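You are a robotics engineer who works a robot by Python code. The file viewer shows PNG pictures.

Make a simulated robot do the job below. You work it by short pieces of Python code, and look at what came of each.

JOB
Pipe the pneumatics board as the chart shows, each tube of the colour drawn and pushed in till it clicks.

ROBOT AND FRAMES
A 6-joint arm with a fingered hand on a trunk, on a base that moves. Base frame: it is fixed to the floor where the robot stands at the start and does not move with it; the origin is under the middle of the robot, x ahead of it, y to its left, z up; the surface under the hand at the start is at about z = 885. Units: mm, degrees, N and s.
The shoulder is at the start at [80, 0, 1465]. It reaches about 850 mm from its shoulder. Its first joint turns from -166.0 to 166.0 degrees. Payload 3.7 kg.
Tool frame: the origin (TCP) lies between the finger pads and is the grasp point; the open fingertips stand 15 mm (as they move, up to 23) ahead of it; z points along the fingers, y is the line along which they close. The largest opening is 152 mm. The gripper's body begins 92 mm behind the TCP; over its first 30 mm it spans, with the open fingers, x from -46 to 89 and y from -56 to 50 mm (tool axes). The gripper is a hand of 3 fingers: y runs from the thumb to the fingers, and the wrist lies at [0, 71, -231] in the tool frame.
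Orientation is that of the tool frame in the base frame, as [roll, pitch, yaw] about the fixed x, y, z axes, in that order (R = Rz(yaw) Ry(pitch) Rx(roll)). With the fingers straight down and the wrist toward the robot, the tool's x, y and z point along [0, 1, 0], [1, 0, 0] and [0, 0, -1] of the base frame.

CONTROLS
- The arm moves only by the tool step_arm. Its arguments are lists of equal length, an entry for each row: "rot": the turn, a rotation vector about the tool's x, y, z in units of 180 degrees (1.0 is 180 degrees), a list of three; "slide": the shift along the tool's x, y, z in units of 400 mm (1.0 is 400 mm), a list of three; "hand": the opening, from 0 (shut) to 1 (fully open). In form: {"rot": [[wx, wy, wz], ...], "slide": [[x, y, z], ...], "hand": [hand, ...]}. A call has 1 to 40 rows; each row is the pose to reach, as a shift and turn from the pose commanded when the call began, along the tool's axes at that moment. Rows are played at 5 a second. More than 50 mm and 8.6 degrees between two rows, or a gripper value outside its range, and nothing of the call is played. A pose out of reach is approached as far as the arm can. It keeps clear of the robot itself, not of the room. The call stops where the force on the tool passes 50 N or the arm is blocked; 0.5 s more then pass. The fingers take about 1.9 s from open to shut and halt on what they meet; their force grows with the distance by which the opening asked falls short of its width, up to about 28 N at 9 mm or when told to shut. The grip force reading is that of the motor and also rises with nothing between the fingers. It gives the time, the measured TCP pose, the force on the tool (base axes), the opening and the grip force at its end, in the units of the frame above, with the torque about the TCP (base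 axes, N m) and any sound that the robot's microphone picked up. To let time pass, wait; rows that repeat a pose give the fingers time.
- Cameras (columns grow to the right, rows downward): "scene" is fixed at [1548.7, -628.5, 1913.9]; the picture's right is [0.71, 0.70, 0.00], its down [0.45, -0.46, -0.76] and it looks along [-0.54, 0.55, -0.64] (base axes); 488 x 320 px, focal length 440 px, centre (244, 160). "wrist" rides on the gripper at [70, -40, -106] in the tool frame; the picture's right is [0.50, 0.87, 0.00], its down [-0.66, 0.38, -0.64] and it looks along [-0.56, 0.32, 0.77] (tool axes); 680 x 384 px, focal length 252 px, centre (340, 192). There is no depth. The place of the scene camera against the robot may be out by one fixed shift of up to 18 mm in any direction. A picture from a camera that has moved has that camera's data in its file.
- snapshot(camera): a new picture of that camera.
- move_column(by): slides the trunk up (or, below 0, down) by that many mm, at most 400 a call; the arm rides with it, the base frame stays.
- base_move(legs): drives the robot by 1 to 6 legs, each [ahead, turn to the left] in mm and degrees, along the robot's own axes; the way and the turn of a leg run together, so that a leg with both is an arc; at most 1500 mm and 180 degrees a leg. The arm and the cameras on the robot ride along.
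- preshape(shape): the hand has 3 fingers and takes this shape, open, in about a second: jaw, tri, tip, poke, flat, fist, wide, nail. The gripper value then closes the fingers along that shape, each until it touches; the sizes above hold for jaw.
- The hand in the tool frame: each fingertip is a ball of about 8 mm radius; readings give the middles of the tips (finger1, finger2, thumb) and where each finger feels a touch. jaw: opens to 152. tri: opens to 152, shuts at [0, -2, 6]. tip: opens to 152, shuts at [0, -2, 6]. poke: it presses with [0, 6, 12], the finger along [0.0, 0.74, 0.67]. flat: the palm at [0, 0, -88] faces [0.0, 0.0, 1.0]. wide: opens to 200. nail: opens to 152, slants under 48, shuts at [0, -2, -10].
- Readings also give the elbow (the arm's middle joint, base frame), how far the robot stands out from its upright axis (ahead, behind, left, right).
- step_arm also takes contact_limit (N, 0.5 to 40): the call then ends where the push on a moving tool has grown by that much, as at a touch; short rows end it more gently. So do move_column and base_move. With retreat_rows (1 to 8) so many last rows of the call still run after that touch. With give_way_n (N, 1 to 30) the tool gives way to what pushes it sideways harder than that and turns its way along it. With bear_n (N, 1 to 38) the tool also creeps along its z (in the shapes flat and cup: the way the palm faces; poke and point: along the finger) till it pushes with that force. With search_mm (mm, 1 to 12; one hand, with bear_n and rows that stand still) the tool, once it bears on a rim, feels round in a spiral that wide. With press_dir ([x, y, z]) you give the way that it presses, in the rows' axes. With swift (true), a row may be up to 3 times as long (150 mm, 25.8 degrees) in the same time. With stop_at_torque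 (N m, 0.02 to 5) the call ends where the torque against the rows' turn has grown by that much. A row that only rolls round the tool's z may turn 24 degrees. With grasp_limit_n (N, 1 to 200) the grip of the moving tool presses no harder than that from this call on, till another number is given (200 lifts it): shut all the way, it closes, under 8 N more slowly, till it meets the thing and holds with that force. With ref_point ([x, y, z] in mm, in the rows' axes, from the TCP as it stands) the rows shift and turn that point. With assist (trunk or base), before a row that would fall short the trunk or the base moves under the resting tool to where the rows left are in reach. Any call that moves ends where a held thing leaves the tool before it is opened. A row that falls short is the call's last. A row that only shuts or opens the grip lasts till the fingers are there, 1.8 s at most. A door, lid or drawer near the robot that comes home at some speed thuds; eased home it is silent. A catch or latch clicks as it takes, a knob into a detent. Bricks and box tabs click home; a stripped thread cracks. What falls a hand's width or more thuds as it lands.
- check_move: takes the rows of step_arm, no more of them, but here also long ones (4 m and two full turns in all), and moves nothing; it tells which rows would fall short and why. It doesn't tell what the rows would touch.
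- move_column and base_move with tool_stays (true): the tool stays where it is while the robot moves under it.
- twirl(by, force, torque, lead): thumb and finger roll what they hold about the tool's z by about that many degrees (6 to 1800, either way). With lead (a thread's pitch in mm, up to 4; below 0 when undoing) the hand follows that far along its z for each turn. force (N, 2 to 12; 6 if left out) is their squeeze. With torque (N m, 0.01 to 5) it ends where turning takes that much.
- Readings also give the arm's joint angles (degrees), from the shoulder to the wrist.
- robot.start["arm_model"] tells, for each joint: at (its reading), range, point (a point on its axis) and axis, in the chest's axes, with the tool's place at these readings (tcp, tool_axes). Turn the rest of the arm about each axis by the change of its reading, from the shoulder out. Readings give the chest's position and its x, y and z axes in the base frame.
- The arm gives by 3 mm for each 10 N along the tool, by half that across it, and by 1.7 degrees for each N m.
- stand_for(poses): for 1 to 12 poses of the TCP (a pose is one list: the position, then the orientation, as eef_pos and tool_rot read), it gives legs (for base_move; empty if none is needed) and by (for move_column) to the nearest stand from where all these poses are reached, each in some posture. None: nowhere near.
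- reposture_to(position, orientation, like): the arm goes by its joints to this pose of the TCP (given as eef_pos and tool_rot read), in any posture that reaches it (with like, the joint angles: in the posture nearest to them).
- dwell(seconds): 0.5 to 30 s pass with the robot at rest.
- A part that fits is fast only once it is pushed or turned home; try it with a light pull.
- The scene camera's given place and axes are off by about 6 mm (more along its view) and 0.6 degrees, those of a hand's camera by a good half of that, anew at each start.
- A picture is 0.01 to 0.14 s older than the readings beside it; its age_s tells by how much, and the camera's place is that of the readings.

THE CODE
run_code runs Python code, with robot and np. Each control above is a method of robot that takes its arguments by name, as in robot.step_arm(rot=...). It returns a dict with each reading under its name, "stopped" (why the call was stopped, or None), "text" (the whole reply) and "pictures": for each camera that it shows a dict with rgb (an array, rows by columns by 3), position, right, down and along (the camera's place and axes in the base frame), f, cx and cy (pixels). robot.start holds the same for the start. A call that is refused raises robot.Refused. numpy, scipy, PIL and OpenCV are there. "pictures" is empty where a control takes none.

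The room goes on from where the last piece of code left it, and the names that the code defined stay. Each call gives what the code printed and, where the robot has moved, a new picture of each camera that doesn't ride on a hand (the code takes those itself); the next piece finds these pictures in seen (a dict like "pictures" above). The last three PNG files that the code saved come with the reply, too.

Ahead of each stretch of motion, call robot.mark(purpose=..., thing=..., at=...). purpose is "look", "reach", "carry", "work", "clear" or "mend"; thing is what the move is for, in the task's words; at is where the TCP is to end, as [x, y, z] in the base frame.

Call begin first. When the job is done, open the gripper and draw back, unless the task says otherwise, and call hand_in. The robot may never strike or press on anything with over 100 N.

Request:
begin()

```text
The code runs in /workdir/runs/start0.
clock: 0.0
eef_pos: [426.6, 424.4, 1131.4]
tool_rot: [-179.8, 0.2, 90.0]
ft_force: [0.4, 0.4, -0.8]
moment: [0.0, -0.02, 0.01]
opening: 151.7
gripper_force: 0.1
shape: jaw
fingertips: [[73.0, 41.8, 6.9], [-72.6, 41.8, 5.3], [-0.1, -84.1, 5.5]]
joint angles: [-45.5, 79.1, 0.0, 2.3, 29.1, -109.5, 48.5]
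elbow: [318.4, 243.4, 1433.4]
trunk travel left (down, up): [-825.0, 15.0]
robot x, y, heading: [-0.2, 0.0, 0.0]
stands out: [559.0, 268.0, 520.0, 304.0]
chest position: [0.2, 1.1, 1464.7]
chest axes: [[1.0, 0.0, 0.0], [0.0, 1.0, -0.0002], [0.0, 0.0002, 1.0]]
at 0 s; pictures: scene
```

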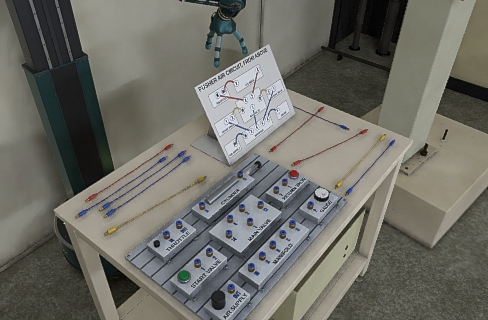

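```python
import numpy as np, cv2, json
from PIL import Image
print({k:v for k,v in robot.start.items() if k not in('pictures','text')})
s=robot.snapshot(camera='scene'); w=robot.snapshot(camera='wrist')
print(s['text']); print(w['text'])
def save(p,name,scale=2,crop=None):
    im=p['rgb']
    if crop: im=im[crop[1]:crop[3],crop[0]:crop[2]]
    im=cv2.resize(im,None,fx=scale,fy=scale,interpolation=cv2.INTER_CUBIC)
    Image.fromarray(im).save(name)
S0=s['pictures']['scene']; W0=w['pictures']['wrist']
save(S0,'s0.png',3); save(W0,'w0.png',2)
for p in (S0,W0): print({k:v for k,v in p.items() if k!='rgb'})
```

```text
{'stopped': None, 'clock': 0.0, 'eef_pos': [426.6, 424.4, 1131.4], 'tool_rot': [-179.8, 0.2, 90.0], 'ft_force': [0.4, 0.4, -0.8], 'moment': [0.0, -0.02, 0.01], 'opening': 151.7, 'gripper_force': 0.1, 'shape': 'jaw', 'fingertips': [[73.0, 41.8, 6.9], [-72.6, 41.8, 5.3], [-0.1, -84.1, 5.5]], 'joint angles': [-45.5, 79.1, 0.0, 2.3, 29.1, -109.5, 48.5], 'elbow': [318.4, 243.4, 1433.4], 'trunk travel left (down, up)': [-825.0, 15.0], 'robot x, y, heading': [-0.2, 0.0, 0.0], 'stands out': [559.0, 268.0, 520.0, 304.0], 'chest position': [0.2, 1.1, 1464.7], 'chest axes': [[1.0, 0.0, 0.0], [0.0, 1.0, -0.0002], [0.0, 0.0002, 1.0]], 'arm_model': {'at': [-45.53, 79.1, 0.0, 2.29, 29.1, -109.5, 48.45], 'range': [[-164.0, 164.0], [-66.0, 124.0], [0.0, 0.0], [2.0, 147.0], [-164.0, 164.0], [-115.0, 55.0], [-172.0, 172.0]], 'point': [[80.0, -0.3, 98.3], [80.0, -0.2, 0.1], [150.4, 71.5, -19.3], [319.4, 243.7, -30.0], [373.7, 299.0, -77.2], [497.0, 424.6, -103.8], [451.8, 424.4, -157.3]], 'axis': [[0.0, 0.0002, -1.0], [0.7136, -0.7005, -0.0001], [0.0, 0.0, 0.0], [0.7136, -0.7005, -0.0001], [0.6926, 0.7056, -0.1496], [0.5725, -0.664, -0.481], [-0.6447, -0.0022, -0.7644]], 'slides':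 [False, False, False, False, False, False, False], 'tcp': [425.7, 424.0, -334.2], 'tool_axes': [[-0.0006, 1.0, -0.0023], [1.0, 0.0006, -0.0025], [-0.0025, -0.0023, -1.0]]}}
taken
taken
{'position': array([1548.7, -628.5, 1913.9]), 'right': array([0.7132, 0.7009, 0.    ]), 'down': array([ 0.4516, -0.4595, -0.7648]), 'along': array([-0.5361,  0.5455, -0.6442]), 'f': 439.6, 'cx': 244.0, 'cy': 160.0, 'age_s': 0.047}
{'position': array([ 385.6,  494.7, 1234.8]), 'right': array([ 0.8655,  0.5008, -0.0033]), 'down': array([ 0.3842, -0.6597,  0.6458]), 'along': array([ 0.3213, -0.5603, -0.7635]), 'f': 252.5, 'cx': 340.0, 'cy': 192.0, 'age_s': 0.033}
at 0 s; pictures: s0.png, w0.png
```

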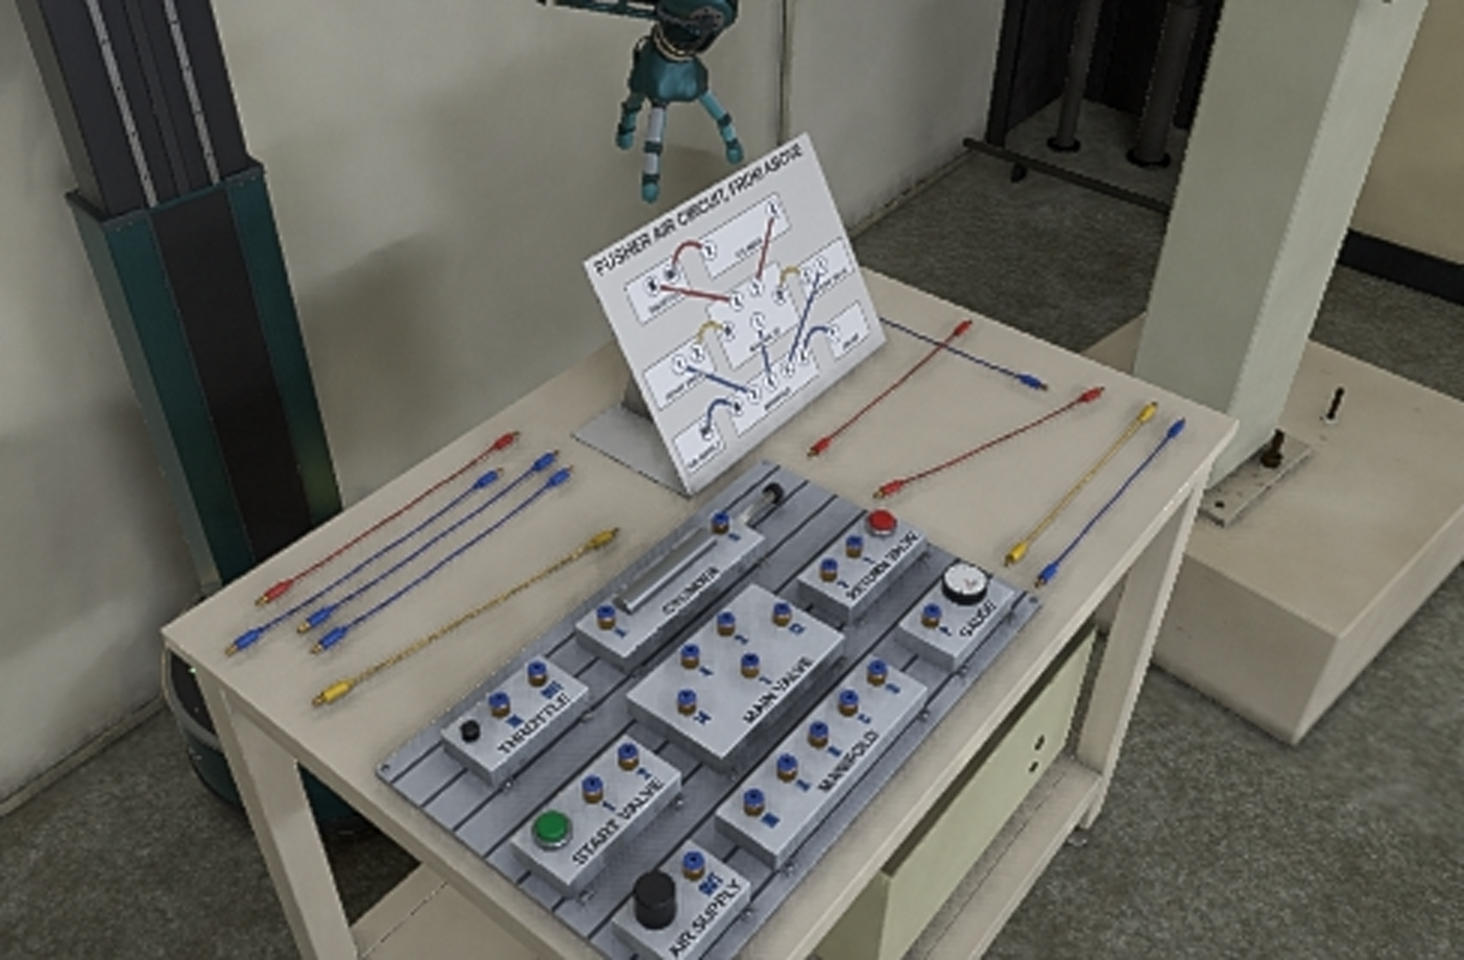

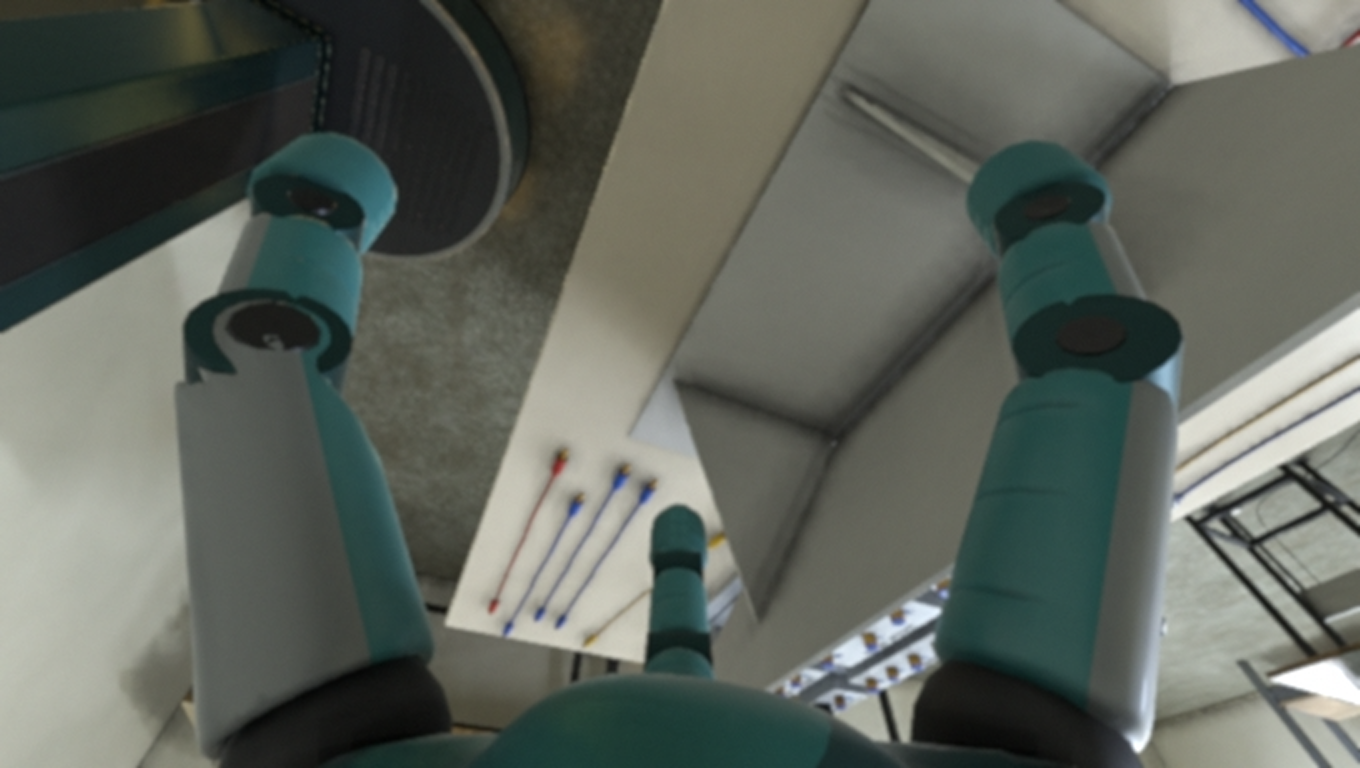

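```python
def avg(cam,n=12):
    ps=[robot.snapshot(camera=cam)['pictures'][cam] for _ in range(n)]
    p=dict(ps[-1]); a=np.mean([q['rgb'].astype(float) for q in ps],0)
    p['f32']=a; p['rgb']=np.clip(a+.5,0,255).astype(np.uint8); return p
SA=avg('scene',24)
def save(p,name,scale=2,crop=None,gain=1.0):
    im=p.get('f32',p['rgb'].astype(float))
    if crop: im=im[crop[1]:crop[3],crop[0]:crop[2]]
    im=cv2.resize(im.astype(np.float32),None,fx=scale,fy=scale,interpolation=cv2.INTER_LANCZOS4)
    Image.fromarray(np.clip(im*gain,0,255).astype(np.uint8)).save(name)
save(SA,'chart.png',10,(188,38,302,170))
save(SA,'board.png',6,(120,148,352,320))
def ray(p,u,v):
    d=p['along']+p['right']*(u-p['cx'])/p['f']+p['down']*(v-p['cy'])/p['f']
    return np.array(p['position'],float), d/np.linalg.norm(d)
def hit(p,u,v,z):
    o,d=ray(p,u,v); return o+d*(z-o[2])/d[2]
def proj(p,X):
    d=np.array(X,float)-p['position']; z=d@p['along']
    return np.array([p['cx']+p['f']*(d@p['right'])/z,p['cy']+p['f']*(d@p['down'])/z]).T
for n,(u,v) in dict(c1=(163,630),c2=(1238,422),b1=(378,770),b2=(766,462),b3=(1040,598),ch1=(690,495),ch2=(886,342),ch3=(572,435),r=(275,593),r2=(505,441)).items():
    print(n,hit(SA,u/3,v/3,885).round())
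```

```text
c1 [ 434. -360.  885.]
c2 [1073.  778.  885.]
b1 [ 753. -304.  885.]
b2 [698. 297. 885.]
b3 [1074.  336.  885.]
ch1 [676. 188. 885.]
ch2 [637. 603. 885.]
ch3 [487. 164. 885.]
r [ 469. -247.  885.]
r2 [436.  97. 885.]
at 0 s; pictures: chart.png, board.png
```

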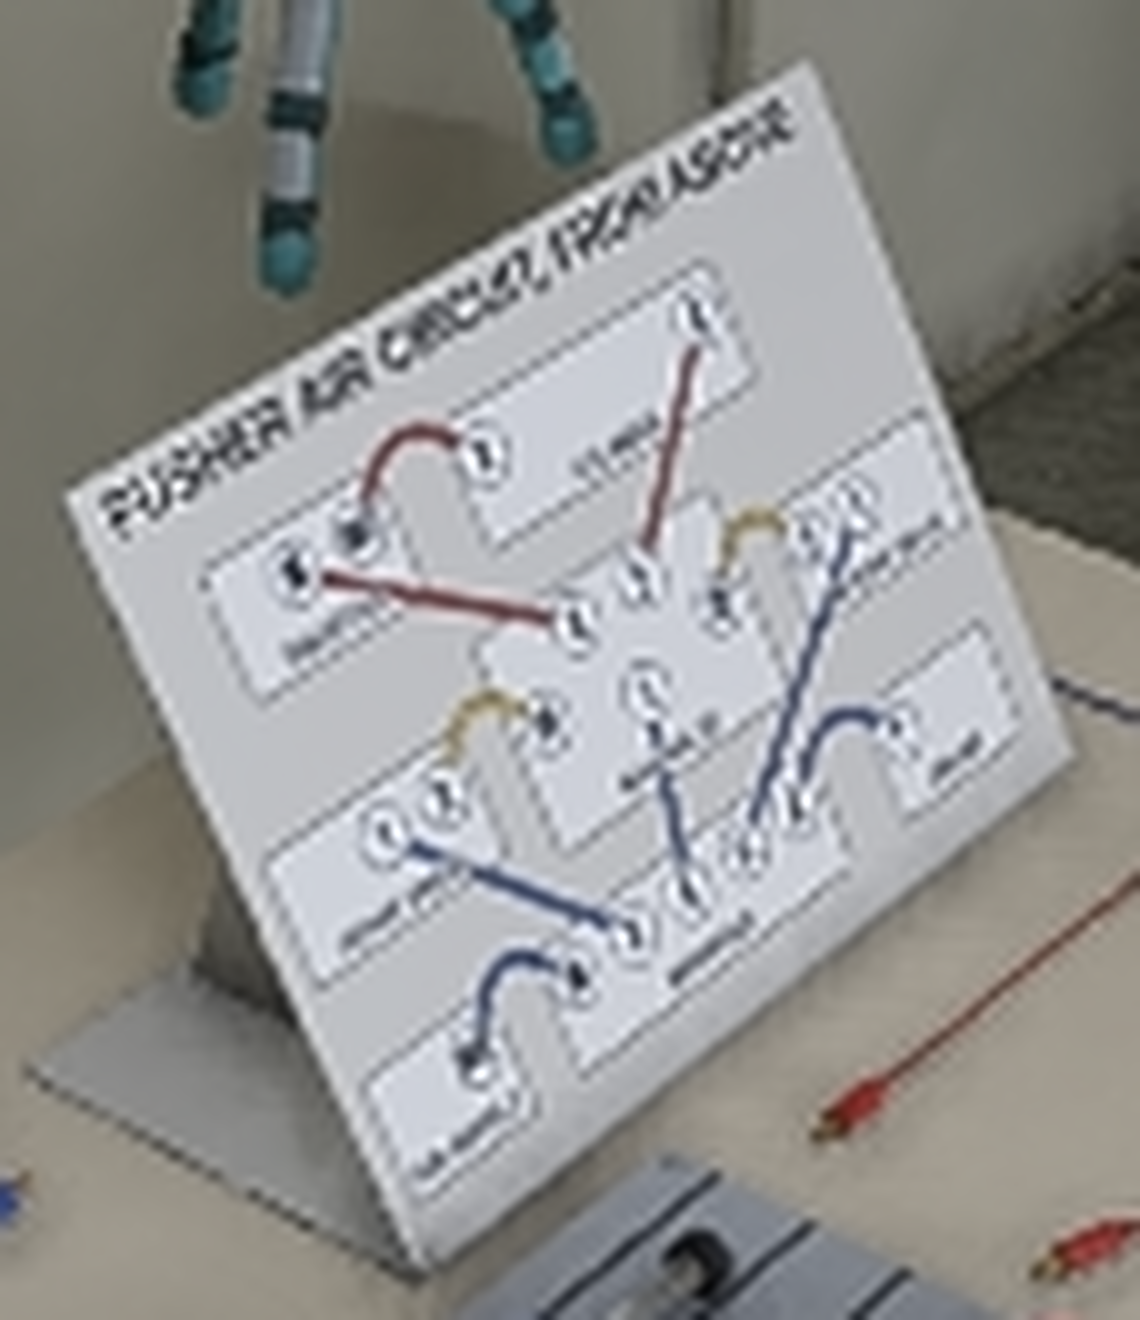

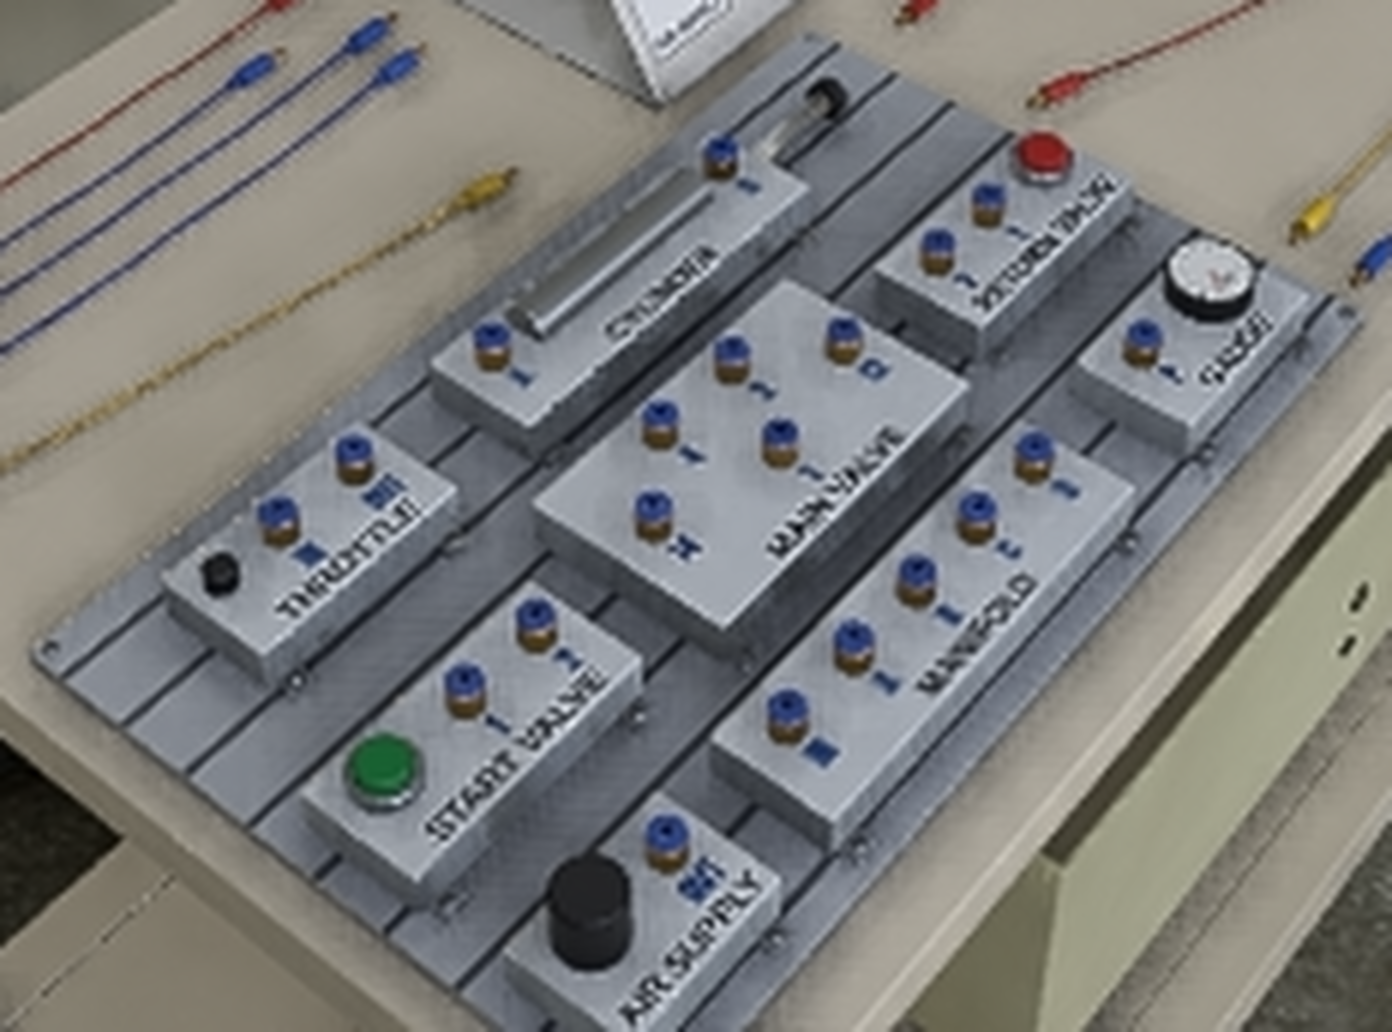

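```python
pp=dict(thIN=(279,511),thOUT=(354,449),cyA=(492,335),cyB=(722,149),m4=(660,414),m2=(733,349),m12=(845,331),m1=(781,431),m14=(654,505),
 st1=(466,678),st2=(536,613),re2=(939,242),re1=(989,195),gP=(1145,332),mIN=(788,704),mA=(855,635),mB=(917,569),mC=(978,505),mD=(1035,446),aOUT=(668,829))
PU={k:((u+.5)/6+120-.5,(v+.5)/6+148-.5) for k,(u,v) in pp.items()}
for k,(u,v) in PU.items(): print(k,hit(SA,u+.5,v+.5,940).round(1))
tb=dict(R1=((258,602),(518,435)),B1=((228,651),(502,470)),B2=((298,629),(557,453)),B3=((313,651),(571,469)),Y1=((312,701),(619,531)),
 R2=((809,456),(971,322)),R3=((875,496),(1103,390)),Y2=((1006,563),(1156,403)),B4=((1037,587),(1184,420)),B5=((1049,387),(884,322)))
for k,(a,b) in tb.items():
    A=hit(SA,a[0]/3,a[1]/3,890);B=hit(SA,b[0]/3,b[1]/3,890); print(k,A.round(),B.round(),np.linalg.norm(A-B).round())
save(SA,'a.png',9,(65,135,215,245))
save(SA,'b.png',9,(260,90,410,205))
WA=avg('wrist',12); save(WA,'c.png',8,(225,210,375,330))
```

```text
thIN [ 808.5 -192.4  940. ]
thOUT [ 803.4 -142.3  940. ]
cyA [793.2 -43.6 940. ]
cyB [776.4 140.3 940. ]
m4 [893.7 -21.2 940. ]
m2 [888.3  35.9 940. ]
m12 [920.3  85.2 940. ]
m1 [944.4  12.8 940. ]
m14 [933.8 -64.1 940. ]
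st1 [ 946.2 -193.7  940. ]
st2 [ 941.5 -147.1  940. ]
re2 [911.2 168.6 940. ]
re1 [906.3 215.4 940. ]
gP [1030.5  192.6  940. ]
mIN [1059.4 -102.3  940. ]
mA [1054.9  -53.3  940. ]
mB [1049.7   -4.8  940. ]
mC [1044.6   44.8  940. ]
mD [1040.1   93.   940. ]
aOUT [1067.5 -184.9  940. ]
R1 [ 474. -269.  890.] [443. 113. 890.] 383.0
B1 [ 516. -328.  890.] [484.  56. 890.] 385.0
B2 [ 540. -260.  890.] [506. 124. 890.] 385.0
B3 [ 579. -266.  890.] [542. 116. 890.] 384.0
Y1 [ 637. -303.  890.] [668.  82. 890.] 387.0
R2 [732. 338. 890.] [695. 720. 890.] 384.0
R3 [838. 337. 890.] [915. 710. 890.] 381.0
Y2 [1017.  351.  890.] [980. 734. 890.] 385.0
B4 [1064.  343.  890.] [1024.  727.  890.] 386.0
B5 [861. 666. 890.] [607. 634. 890.] 256.0
at 0 s; pictures: a.png, b.png, c.png
```

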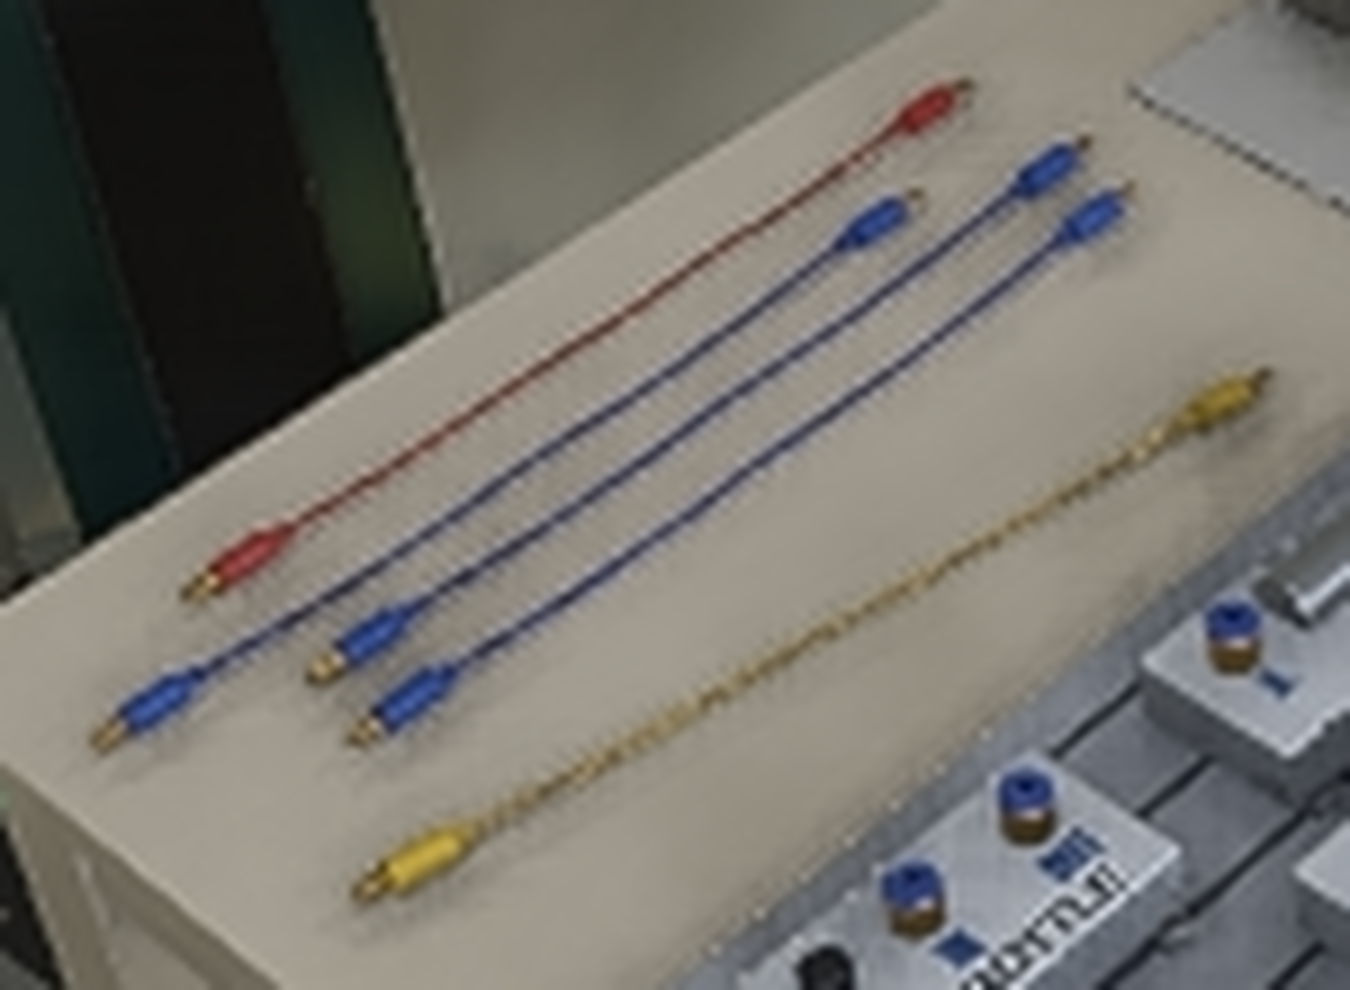

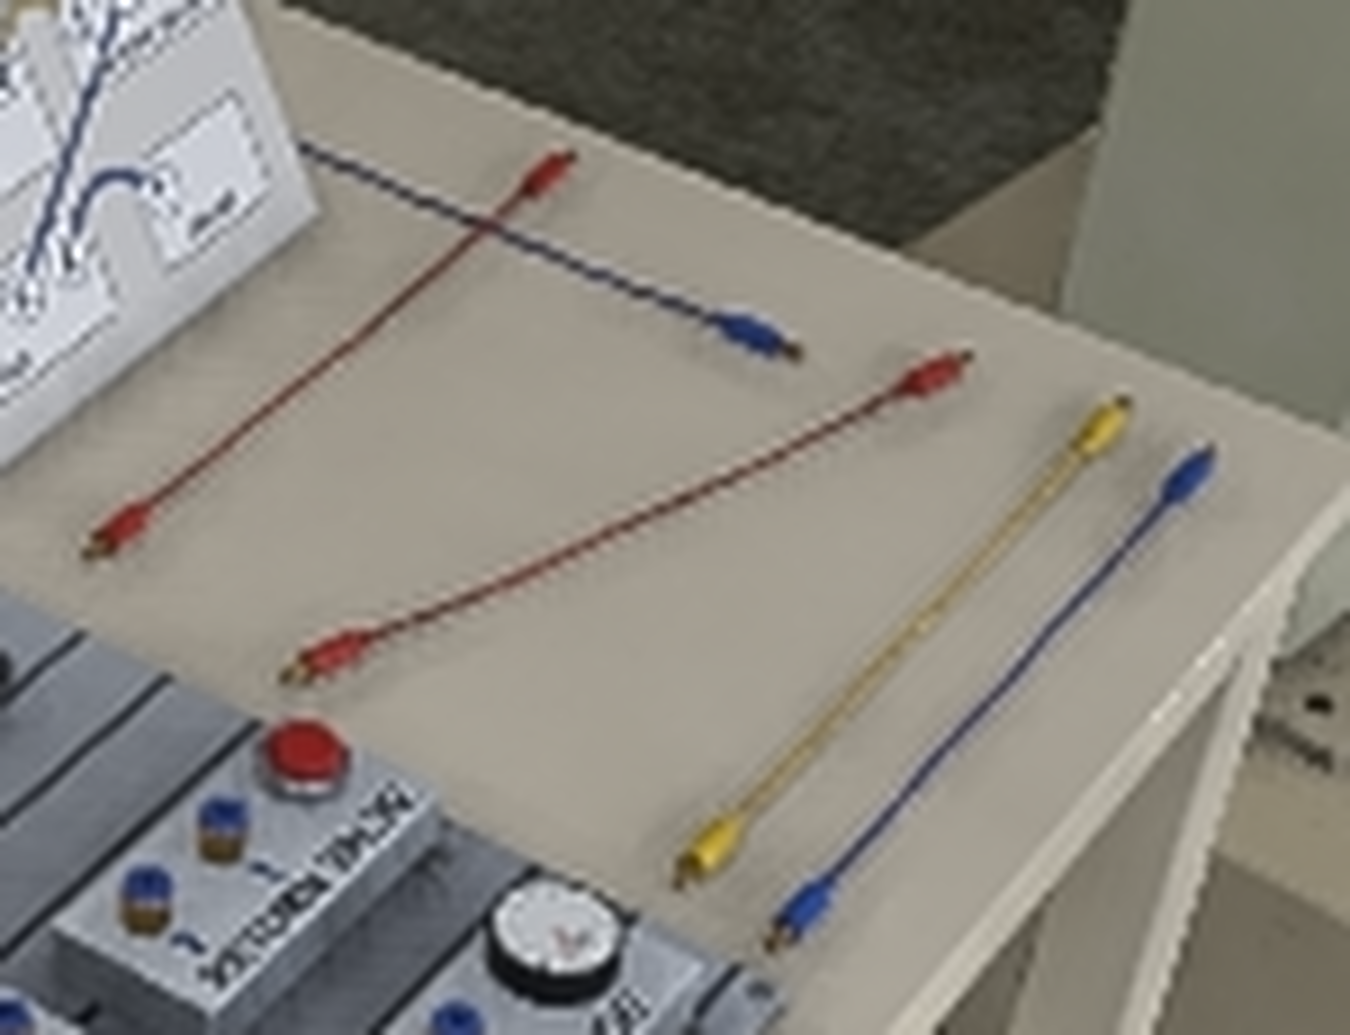

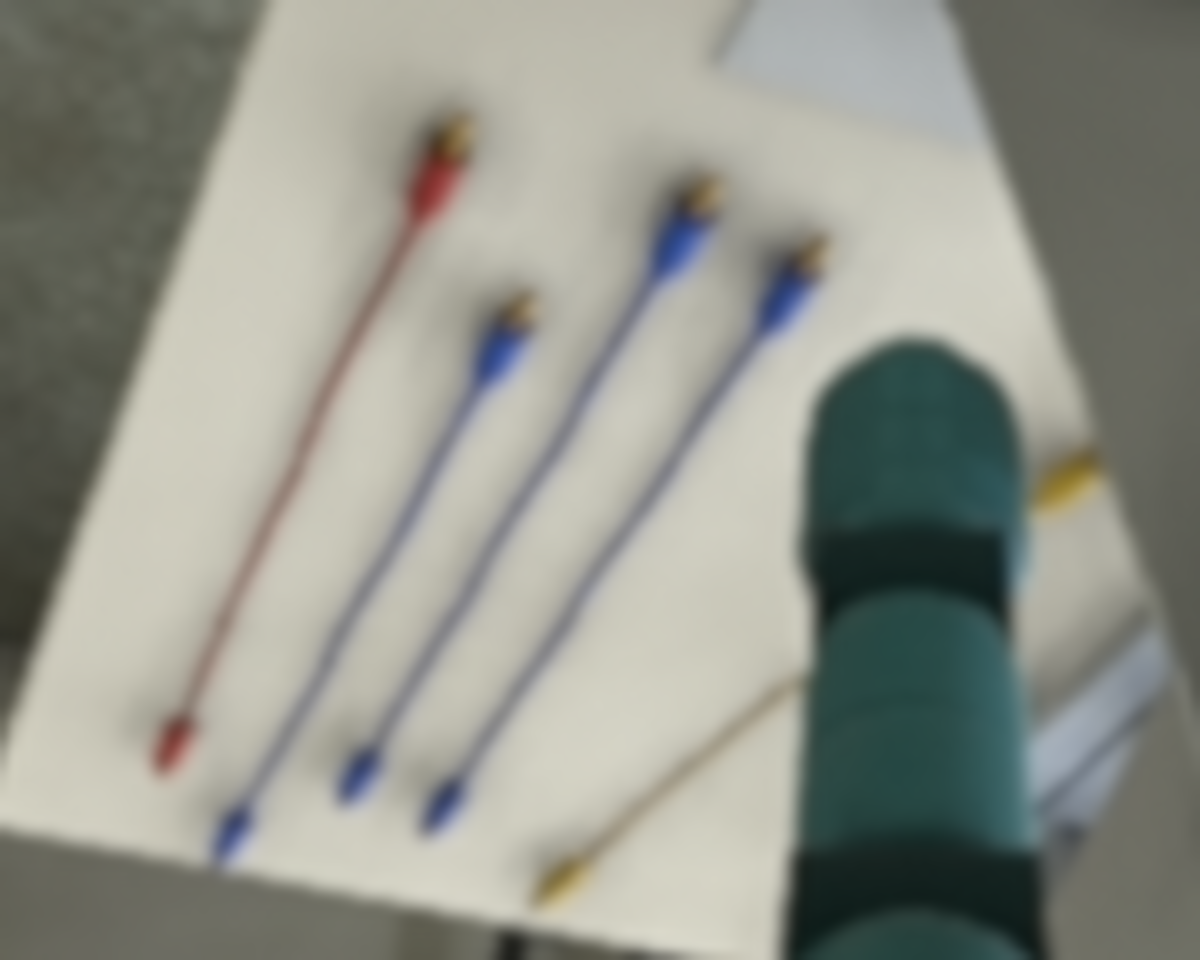

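```python
from scipy.spatial.transform import Rotation as Rot, Slerp
from scipy.optimize import least_squares
AM=robot.start['arm_model']
Q0=np.array(AM['at']);AX=np.array(AM['axis']);PT=np.array(AM['point']);RG=np.array(AM['range'])
TCP0=np.array(AM['tcp']);RT0=np.array(AM['tool_axes']).T
JJ=[0,1,3,4,5,6]
def rotv(v):
    t=np.linalg.norm(v)
    if t<1e-12: return np.eye(3)
    k=v/t;K=np.array([[0,-k[2],k[1]],[k[2],0,-k[0]],[-k[1],k[0],0]])
    return np.eye(3)+np.sin(t)*K+(1-np.cos(t))*K@K
def rvec(R): return Rot.from_matrix(R).as_rotvec()
def unit(v): v=np.array(v,float); return v/np.linalg.norm(v)
RT0=Rot.from_matrix(RT0).as_matrix()
def fk(q):
    R=np.eye(3);t=np.zeros(3);pts=[];axs=[]
    for j in JJ:
        a=unit(AX[j]);pts.append(R@PT[j]+t);axs.append(R@a)
        Rj=rotv(a*np.radians(q[j]-Q0[j])); t=R@(PT[j]-Rj@PT[j])+t; R=R@Rj
    return R@TCP0+t,R@RT0,np.array(pts),np.array(axs)
def Rz(d): return rotv(np.array([0,0,np.radians(d)]))
def ik_local(p,R,q,it=40):
    q=np.array(q,float)
    for _ in range(it):
        pc,Rc,pts,axs=fk(q)
        e=np.r_[p-pc,200*rvec(R@Rc.T)]
        if np.linalg.norm(e)<0.05: break
        J=np.r_[np.cross(axs,pc-pts).T,200*axs.T]
        dq=J.T@np.linalg.solve(J@J.T+25*np.eye(6),e); m=np.abs(dq).max()
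        if m>.4: dq*=.4/m
        q[JJ]+=np.degrees(dq); q=np.clip(q,RG[:,0],RG[:,1])
    return q,np.linalg.norm(e)
def ik(p,R,st,q):
    # st=(x,y,heading,chest z)
    B=Rz(st[2]); return ik_local(B.T@(np.array(p)-[st[0],st[1],st[3]]),B.T@R,q)
print(fk(Q0)[2].round(), np.linalg.norm(PT[3]-PT[1]),np.linalg.norm(PT[5]-PT[3]))
for n,(u,v,z) in dict(pl1=(1300,745,0),pl2=(1337,635,150),pl3=(1150,660,0),pl4=(1464,585,0),leg=(1075,840,0),wall1=(0,815,0),wall2=(160,712,0),wall3=(860,230,0),wall4=(985,165,0),im1=(1464,960,0),im2=(1000,960,0),im3=(0,960,0),im4=(290,960,0)).items():
    print(n,hit(SA,u/3,v/3,z).round())
for z in (200,250,300): print('base',hit(WA,527/2,130/2,z).round(),hit(WA,480/2,230/2,z).round(),hit(WA,400/2,258/2,z).round())
print('edge',hit(WA,662/2,0,885).round(),hit(WA,445/2,625/2,885).round(),hit(WA,640/2,662/2,885).round())
def tri(obs):
    A=np.zeros((3,3));b=np.zeros(3)
    for p,u,v in obs:
        o,d=ray(p,u,v);M=np.eye(3)-np.outer(d,d);A+=M;b+=M@o
    X=np.linalg.solve(A,b); return X,[np.round(proj(p,X)-[u,v],1) for p,u,v in obs]
print('chart top right',tri([(SA,584/3,262/3),(WA,760/2,620/2)]))
print('table corner',tri([(SA,163/3,630/3),(WA,445/2,625/2)]))
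print('R1 tip',tri([(SA,65+972/9,135+85/9),(WA,225+462/8,210+120/8)]))
print('B3 tip',tri([(SA,65+1135/9,135+188/9),(WA,225+822/8,210+243/8)]))
save(WA,'c.png',3,(200,200,680,384),1.3)
```

```text
[[  80.   -0.   98.]
 [  80.   -0.    0.]
 [ 319.  244.  -30.]
 [ 374.  299.  -77.]
 [ 497.  425. -104.]
 [ 452.  424. -157.]] 343.0824682201059 264.03221394367773
pl1 [1217. 1183.    0.]
pl2 [1174. 1325.  150.]
pl3 [ 914. 1174.    0.]
pl4 [1266. 1809.   -0.]
leg [1039.  723.    0.]
wall1 [-317. -538.   -0.]
wall2 [-334. -234.    0.]
wall3 [-569. 2058.    0.]
wall4 [-554. 2646.    0.]
im1 [1599.  963.    0.]
im2 [1078.  452.    0.]
im3 [ -44. -651.    0.]
im4 [ 282. -331.    0.]
base [258. 133. 200.] [ 236. -107.  200.] [ 100. -260.  200.]
base [264. 150. 250.] [243. -78. 250.] [ 114. -224.  250.]
base [270. 168. 300.] [250. -49. 300.] [ 128. -187.  300.]
edge [385. 473. 885.] [ 464. -360.  885.] [ 784. -332.  885.]
chart top right (array([ 531.62480015,  234.2600431 , 1113.81481472]), [array([14.7,  2.7]), array([-43.2,  14.6])])
table corner (array([ 456.75598742, -360.36590362,  892.92994256]), [array([2.7, 2.1]), array([-3.5,  2.2])])
R1 tip (array([465.41398093, 110.28979378, 900.80956947]), [array([2.6, 1.1]), array([-5. ,  1.9])])
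B3 tip (array([563.68425559, 115.23102877, 901.59094148]), [array([2.7, 0.7]), array([-4.5,  1.5])])
at 0 s; pictures: c.png
```

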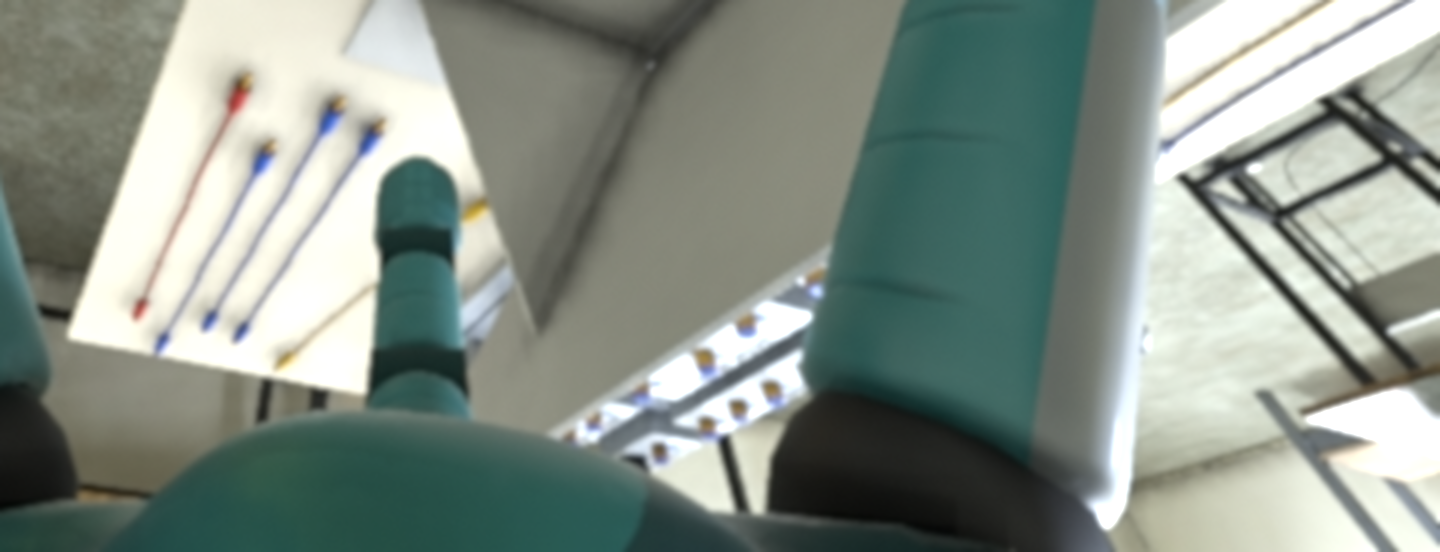

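```python
def hitplane(p,u,v,P0,n):
    o,d=ray(p,u,v); return o+d*((np.array(P0)-o)@n)/(d@n)
ey=unit([-0.094,0.9956,0])
print('chart top',hitplane(SA,584/3,262/3,[676,188,885],ey).round(),hitplane(SA,807/3,133/3,[637,603,885],ey).round())
for u,v in [(430,580),(400,572),(580,680),(612,672),(1185,520),(1310,660),(1290,470),(1240,665),(890,735)]:
    print((u,v),hit(WA,u/2,v/2,0).round())
print('plinth',hit(SA,1088/3,355/3,150).round(),hit(SA,1145/3,313/3,150).round())
def ortho(p,xr,yr,z,res):
    xs=np.arange(xr[1],xr[0],-res);ys=np.arange(yr[1],yr[0],-res)
    X,Y=np.meshgrid(xs,ys,indexing='ij');P=np.stack([X,Y,np.full(X.shape,z)],-1).reshape(-1,3)
    uv=proj(p,P)-.5; uv[((P-p['position'])@p['along'])<1]=-10
    im=p.get('f32',p['rgb']).astype(np.float32)
    return np.clip(cv2.remap(im,uv[:,0].reshape(X.shape).astype(np.float32),uv[:,1].reshape(X.shape).astype(np.float32),cv2.INTER_CUBIC),0,255).astype(np.uint8)
Image.fromarray(ortho(SA,(300,1250),(-420,850),887,1.0)).save('a.png')
ims=[]
for yaw in (-90,-20):
    a=Rz(yaw)@unit([1,0,-.45]); r=unit(np.cross(a,[0,0,1])); d=np.cross(a,r)
    U,V=np.meshgrid(np.arange(700)-350,np.arange(500)-250)
    P=WA['position']+1000*(a+U.reshape(-1,1)*r/500+V.reshape(-1,1)*d/500)
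    uv=proj(WA,P).astype(np.float32); uv[((P-WA['position'])@WA['along'])<1]=-10
    ims.append(cv2.remap(WA['rgb'],uv[:,0].reshape(U.shape),uv[:,1].reshape(U.shape),cv2.INTER_CUBIC))
Image.fromarray(np.hstack(ims)).save('b.png')
```

```text
chart top [ 527.  174. 1148.] [ 490.  589. 1150.]
(430, 580) [  487. -2076.     0.]
(400, 572) [  349. -2072.     0.]
(580, 680) [ 1591. -2867.     0.]
(612, 672) [ 1711. -2646.     0.]
(1185, 520) [3.073e+03 1.000e+00 0.000e+00]
(1310, 660) [5183. -387.    0.]
(1290, 470) [3075.  368.    0.]
(1240, 665) [4912. -632.    0.]
(890, 735) [ 4091. -2673.     0.]
plinth [ 357. 1773.  150.] [ 357. 2024.  150.]
at 0 s; pictures: a.png, b.png
```

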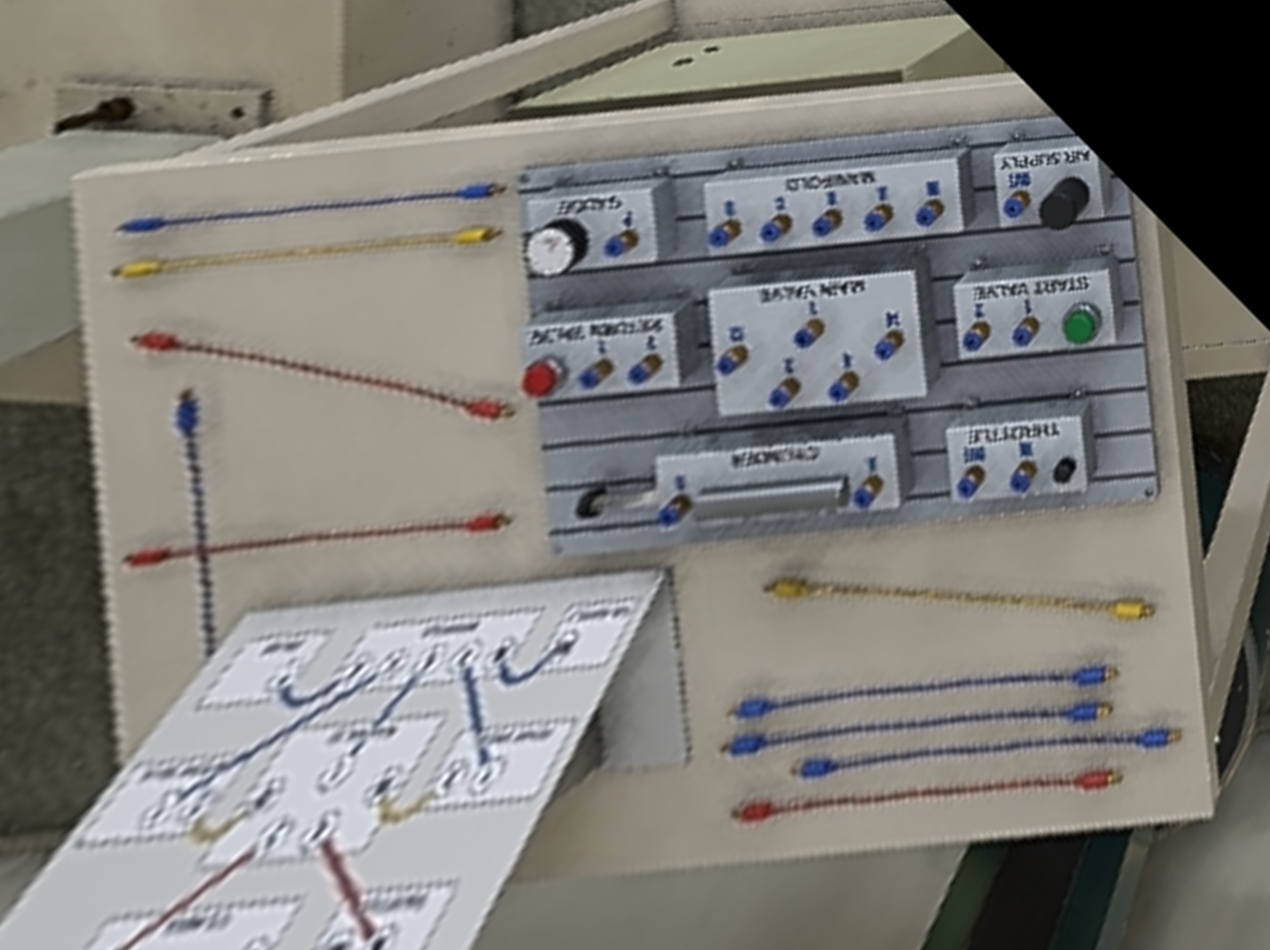

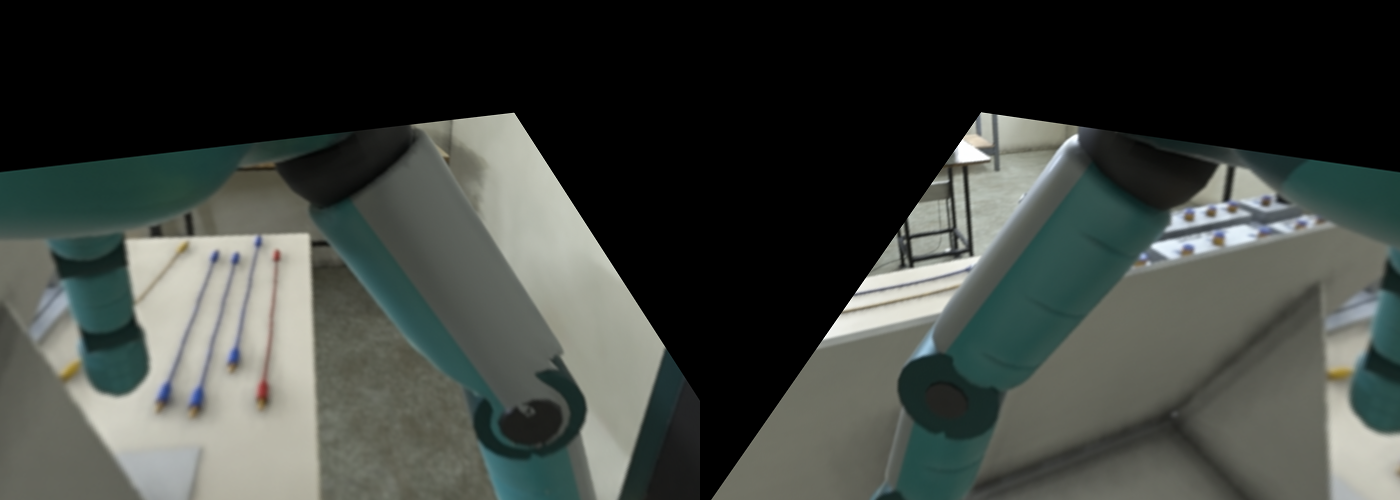

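```python
Z=np.array([0,0,1.])
FD={'t':np.array([0,-1,0.]),'1':np.array([.866,.5,0]),'2':np.array([-.866,.5,0])}
def frame(a,b):
    a=unit(a);b=unit(b-a*(a@b));return np.c_[a,b,np.cross(a,b)]
def Rpick(n,al,f):
    al=np.radians(al);n=unit(n)
    zz=np.cos(al)*n-np.sin(al)*Z; dd=np.sin(al)*n+np.cos(al)*Z
    return frame(zz,dd)@frame(Z,FD[f]).T
def Rins(hdeg,al,f):
    al=np.radians(al);h=Rz(hdeg)@[1,0,0]
    zz=-np.cos(al)*Z+np.sin(al)*h; dd=-np.sin(al)*Z-np.cos(al)*h
    return frame(zz,dd)@frame(Z,FD[f]).T
def margin(q): return np.min(np.minimum(q-RG[:,0],RG[:,1]-q)[JJ])
def ik_all(p,R,st):
    B=Rz(st[2]);w=B.T@(np.array(p)+R@[0,71,-231]-[st[0],st[1],st[3]])
    j1=-np.degrees(np.arctan2(w[1],w[0]-80));out=[]
    for j5,j6,j7 in [(0,-60,0),(90,-60,90),(-90,-60,-90),(90,-60,-90),(-90,-60,90),(0,30,0),(0,-60,150),(0,-60,-150),(90,30,90),(-90,30,-90),(90,30,-90),(-90,30,90)]:
        q,e=ik(p,R,st,[j1,70,0,60,j5,j6,j7])
        if e<1 and not any(np.abs(q-o).max()<3 for o in out): out.append(q)
    return out
ST=(828,-637,95.3)
for nm,P,n in [('R1L',[460,90,893],[-.08,1,0]),('R1R',[490,-247,893],[.08,-1,0])]:
  for f in 't1':
    for zc in (1150,1300,1450):
        print(nm,f,zc,[q.round().tolist() for q in ik_all(P,Rpick(n,48,f),ST+(zc,))])
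for f in 't1':
  for h in (45,90,135,180,225):
    for zc in (1300,1450):
        print('ins',f,h,zc,[q.round().tolist() for q in ik_all([820,-140,965],Rins(h,30,f),ST+(zc,))])
```

```text
R1L t 1150 [[-33.0, 54.0, 0.0, 51.0, -57.0, -41.0, -126.0], [-33.0, 54.0, 0.0, 51.0, 123.0, 41.0, 54.0]]
R1L t 1300 []
R1L t 1450 []
R1L 1 1150 [[-24.0, 72.0, 0.0, 28.0, 25.0, -70.0, 69.0]]
R1L 1 1300 []
R1L 1 1450 []
R1R t 1150 []
R1R t 1300 []
R1R t 1450 []
R1R 1 1150 []
R1R 1 1300 []
R1R 1 1450 []
ins t 45 1300 []
ins t 45 1450 []
ins t 90 1300 []
ins t 90 1450 []
ins t 135 1300 []
ins t 135 1450 []
ins t 180 1300 []
ins t 180 1450 [[13.0, 22.0, 0.0, 87.0, -10.0, -108.0, -101.0]]
ins t 225 1300 []
ins t 225 1450 [[10.0, 29.0, 0.0, 76.0, -7.0, -97.0, -141.0]]
ins 1 45 1300 []
ins 1 45 1450 [[-17.0, 15.0, 0.0, 86.0, -62.0, -111.0, -61.0]]
ins 1 90 1300 [[-8.0, 8.0, 0.0, 132.0, -44.0, -93.0, -119.0]]
ins 1 90 1450 [[-8.0, -3.0, 0.0, 109.0, -48.0, -69.0, -95.0]]
ins 1 135 1300 [[18.0, 8.0, 0.0, 132.0, 15.0, -82.0, -161.0]]
ins 1 135 1450 [[18.0, -3.0, 0.0, 109.0, 20.0, -49.0, -172.0], [18.0, -3.0, 0.0, 109.0, -160.0, 49.0, 8.0]]
ins 1 180 1300 [[27.0, 23.0, 0.0, 109.0, 56.0, -98.0, 164.0]]
ins 1 180 1450 [[27.0, 15.0, 0.0, 87.0, 56.0, -81.0, 139.0]]
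ins 1 225 1300 []
ins 1 225 1450 [[22.0, 39.0, 0.0, 46.0, 56.0, -106.0, 104.0]]
at 0 s; pictures: none, as the robot has not moved
```

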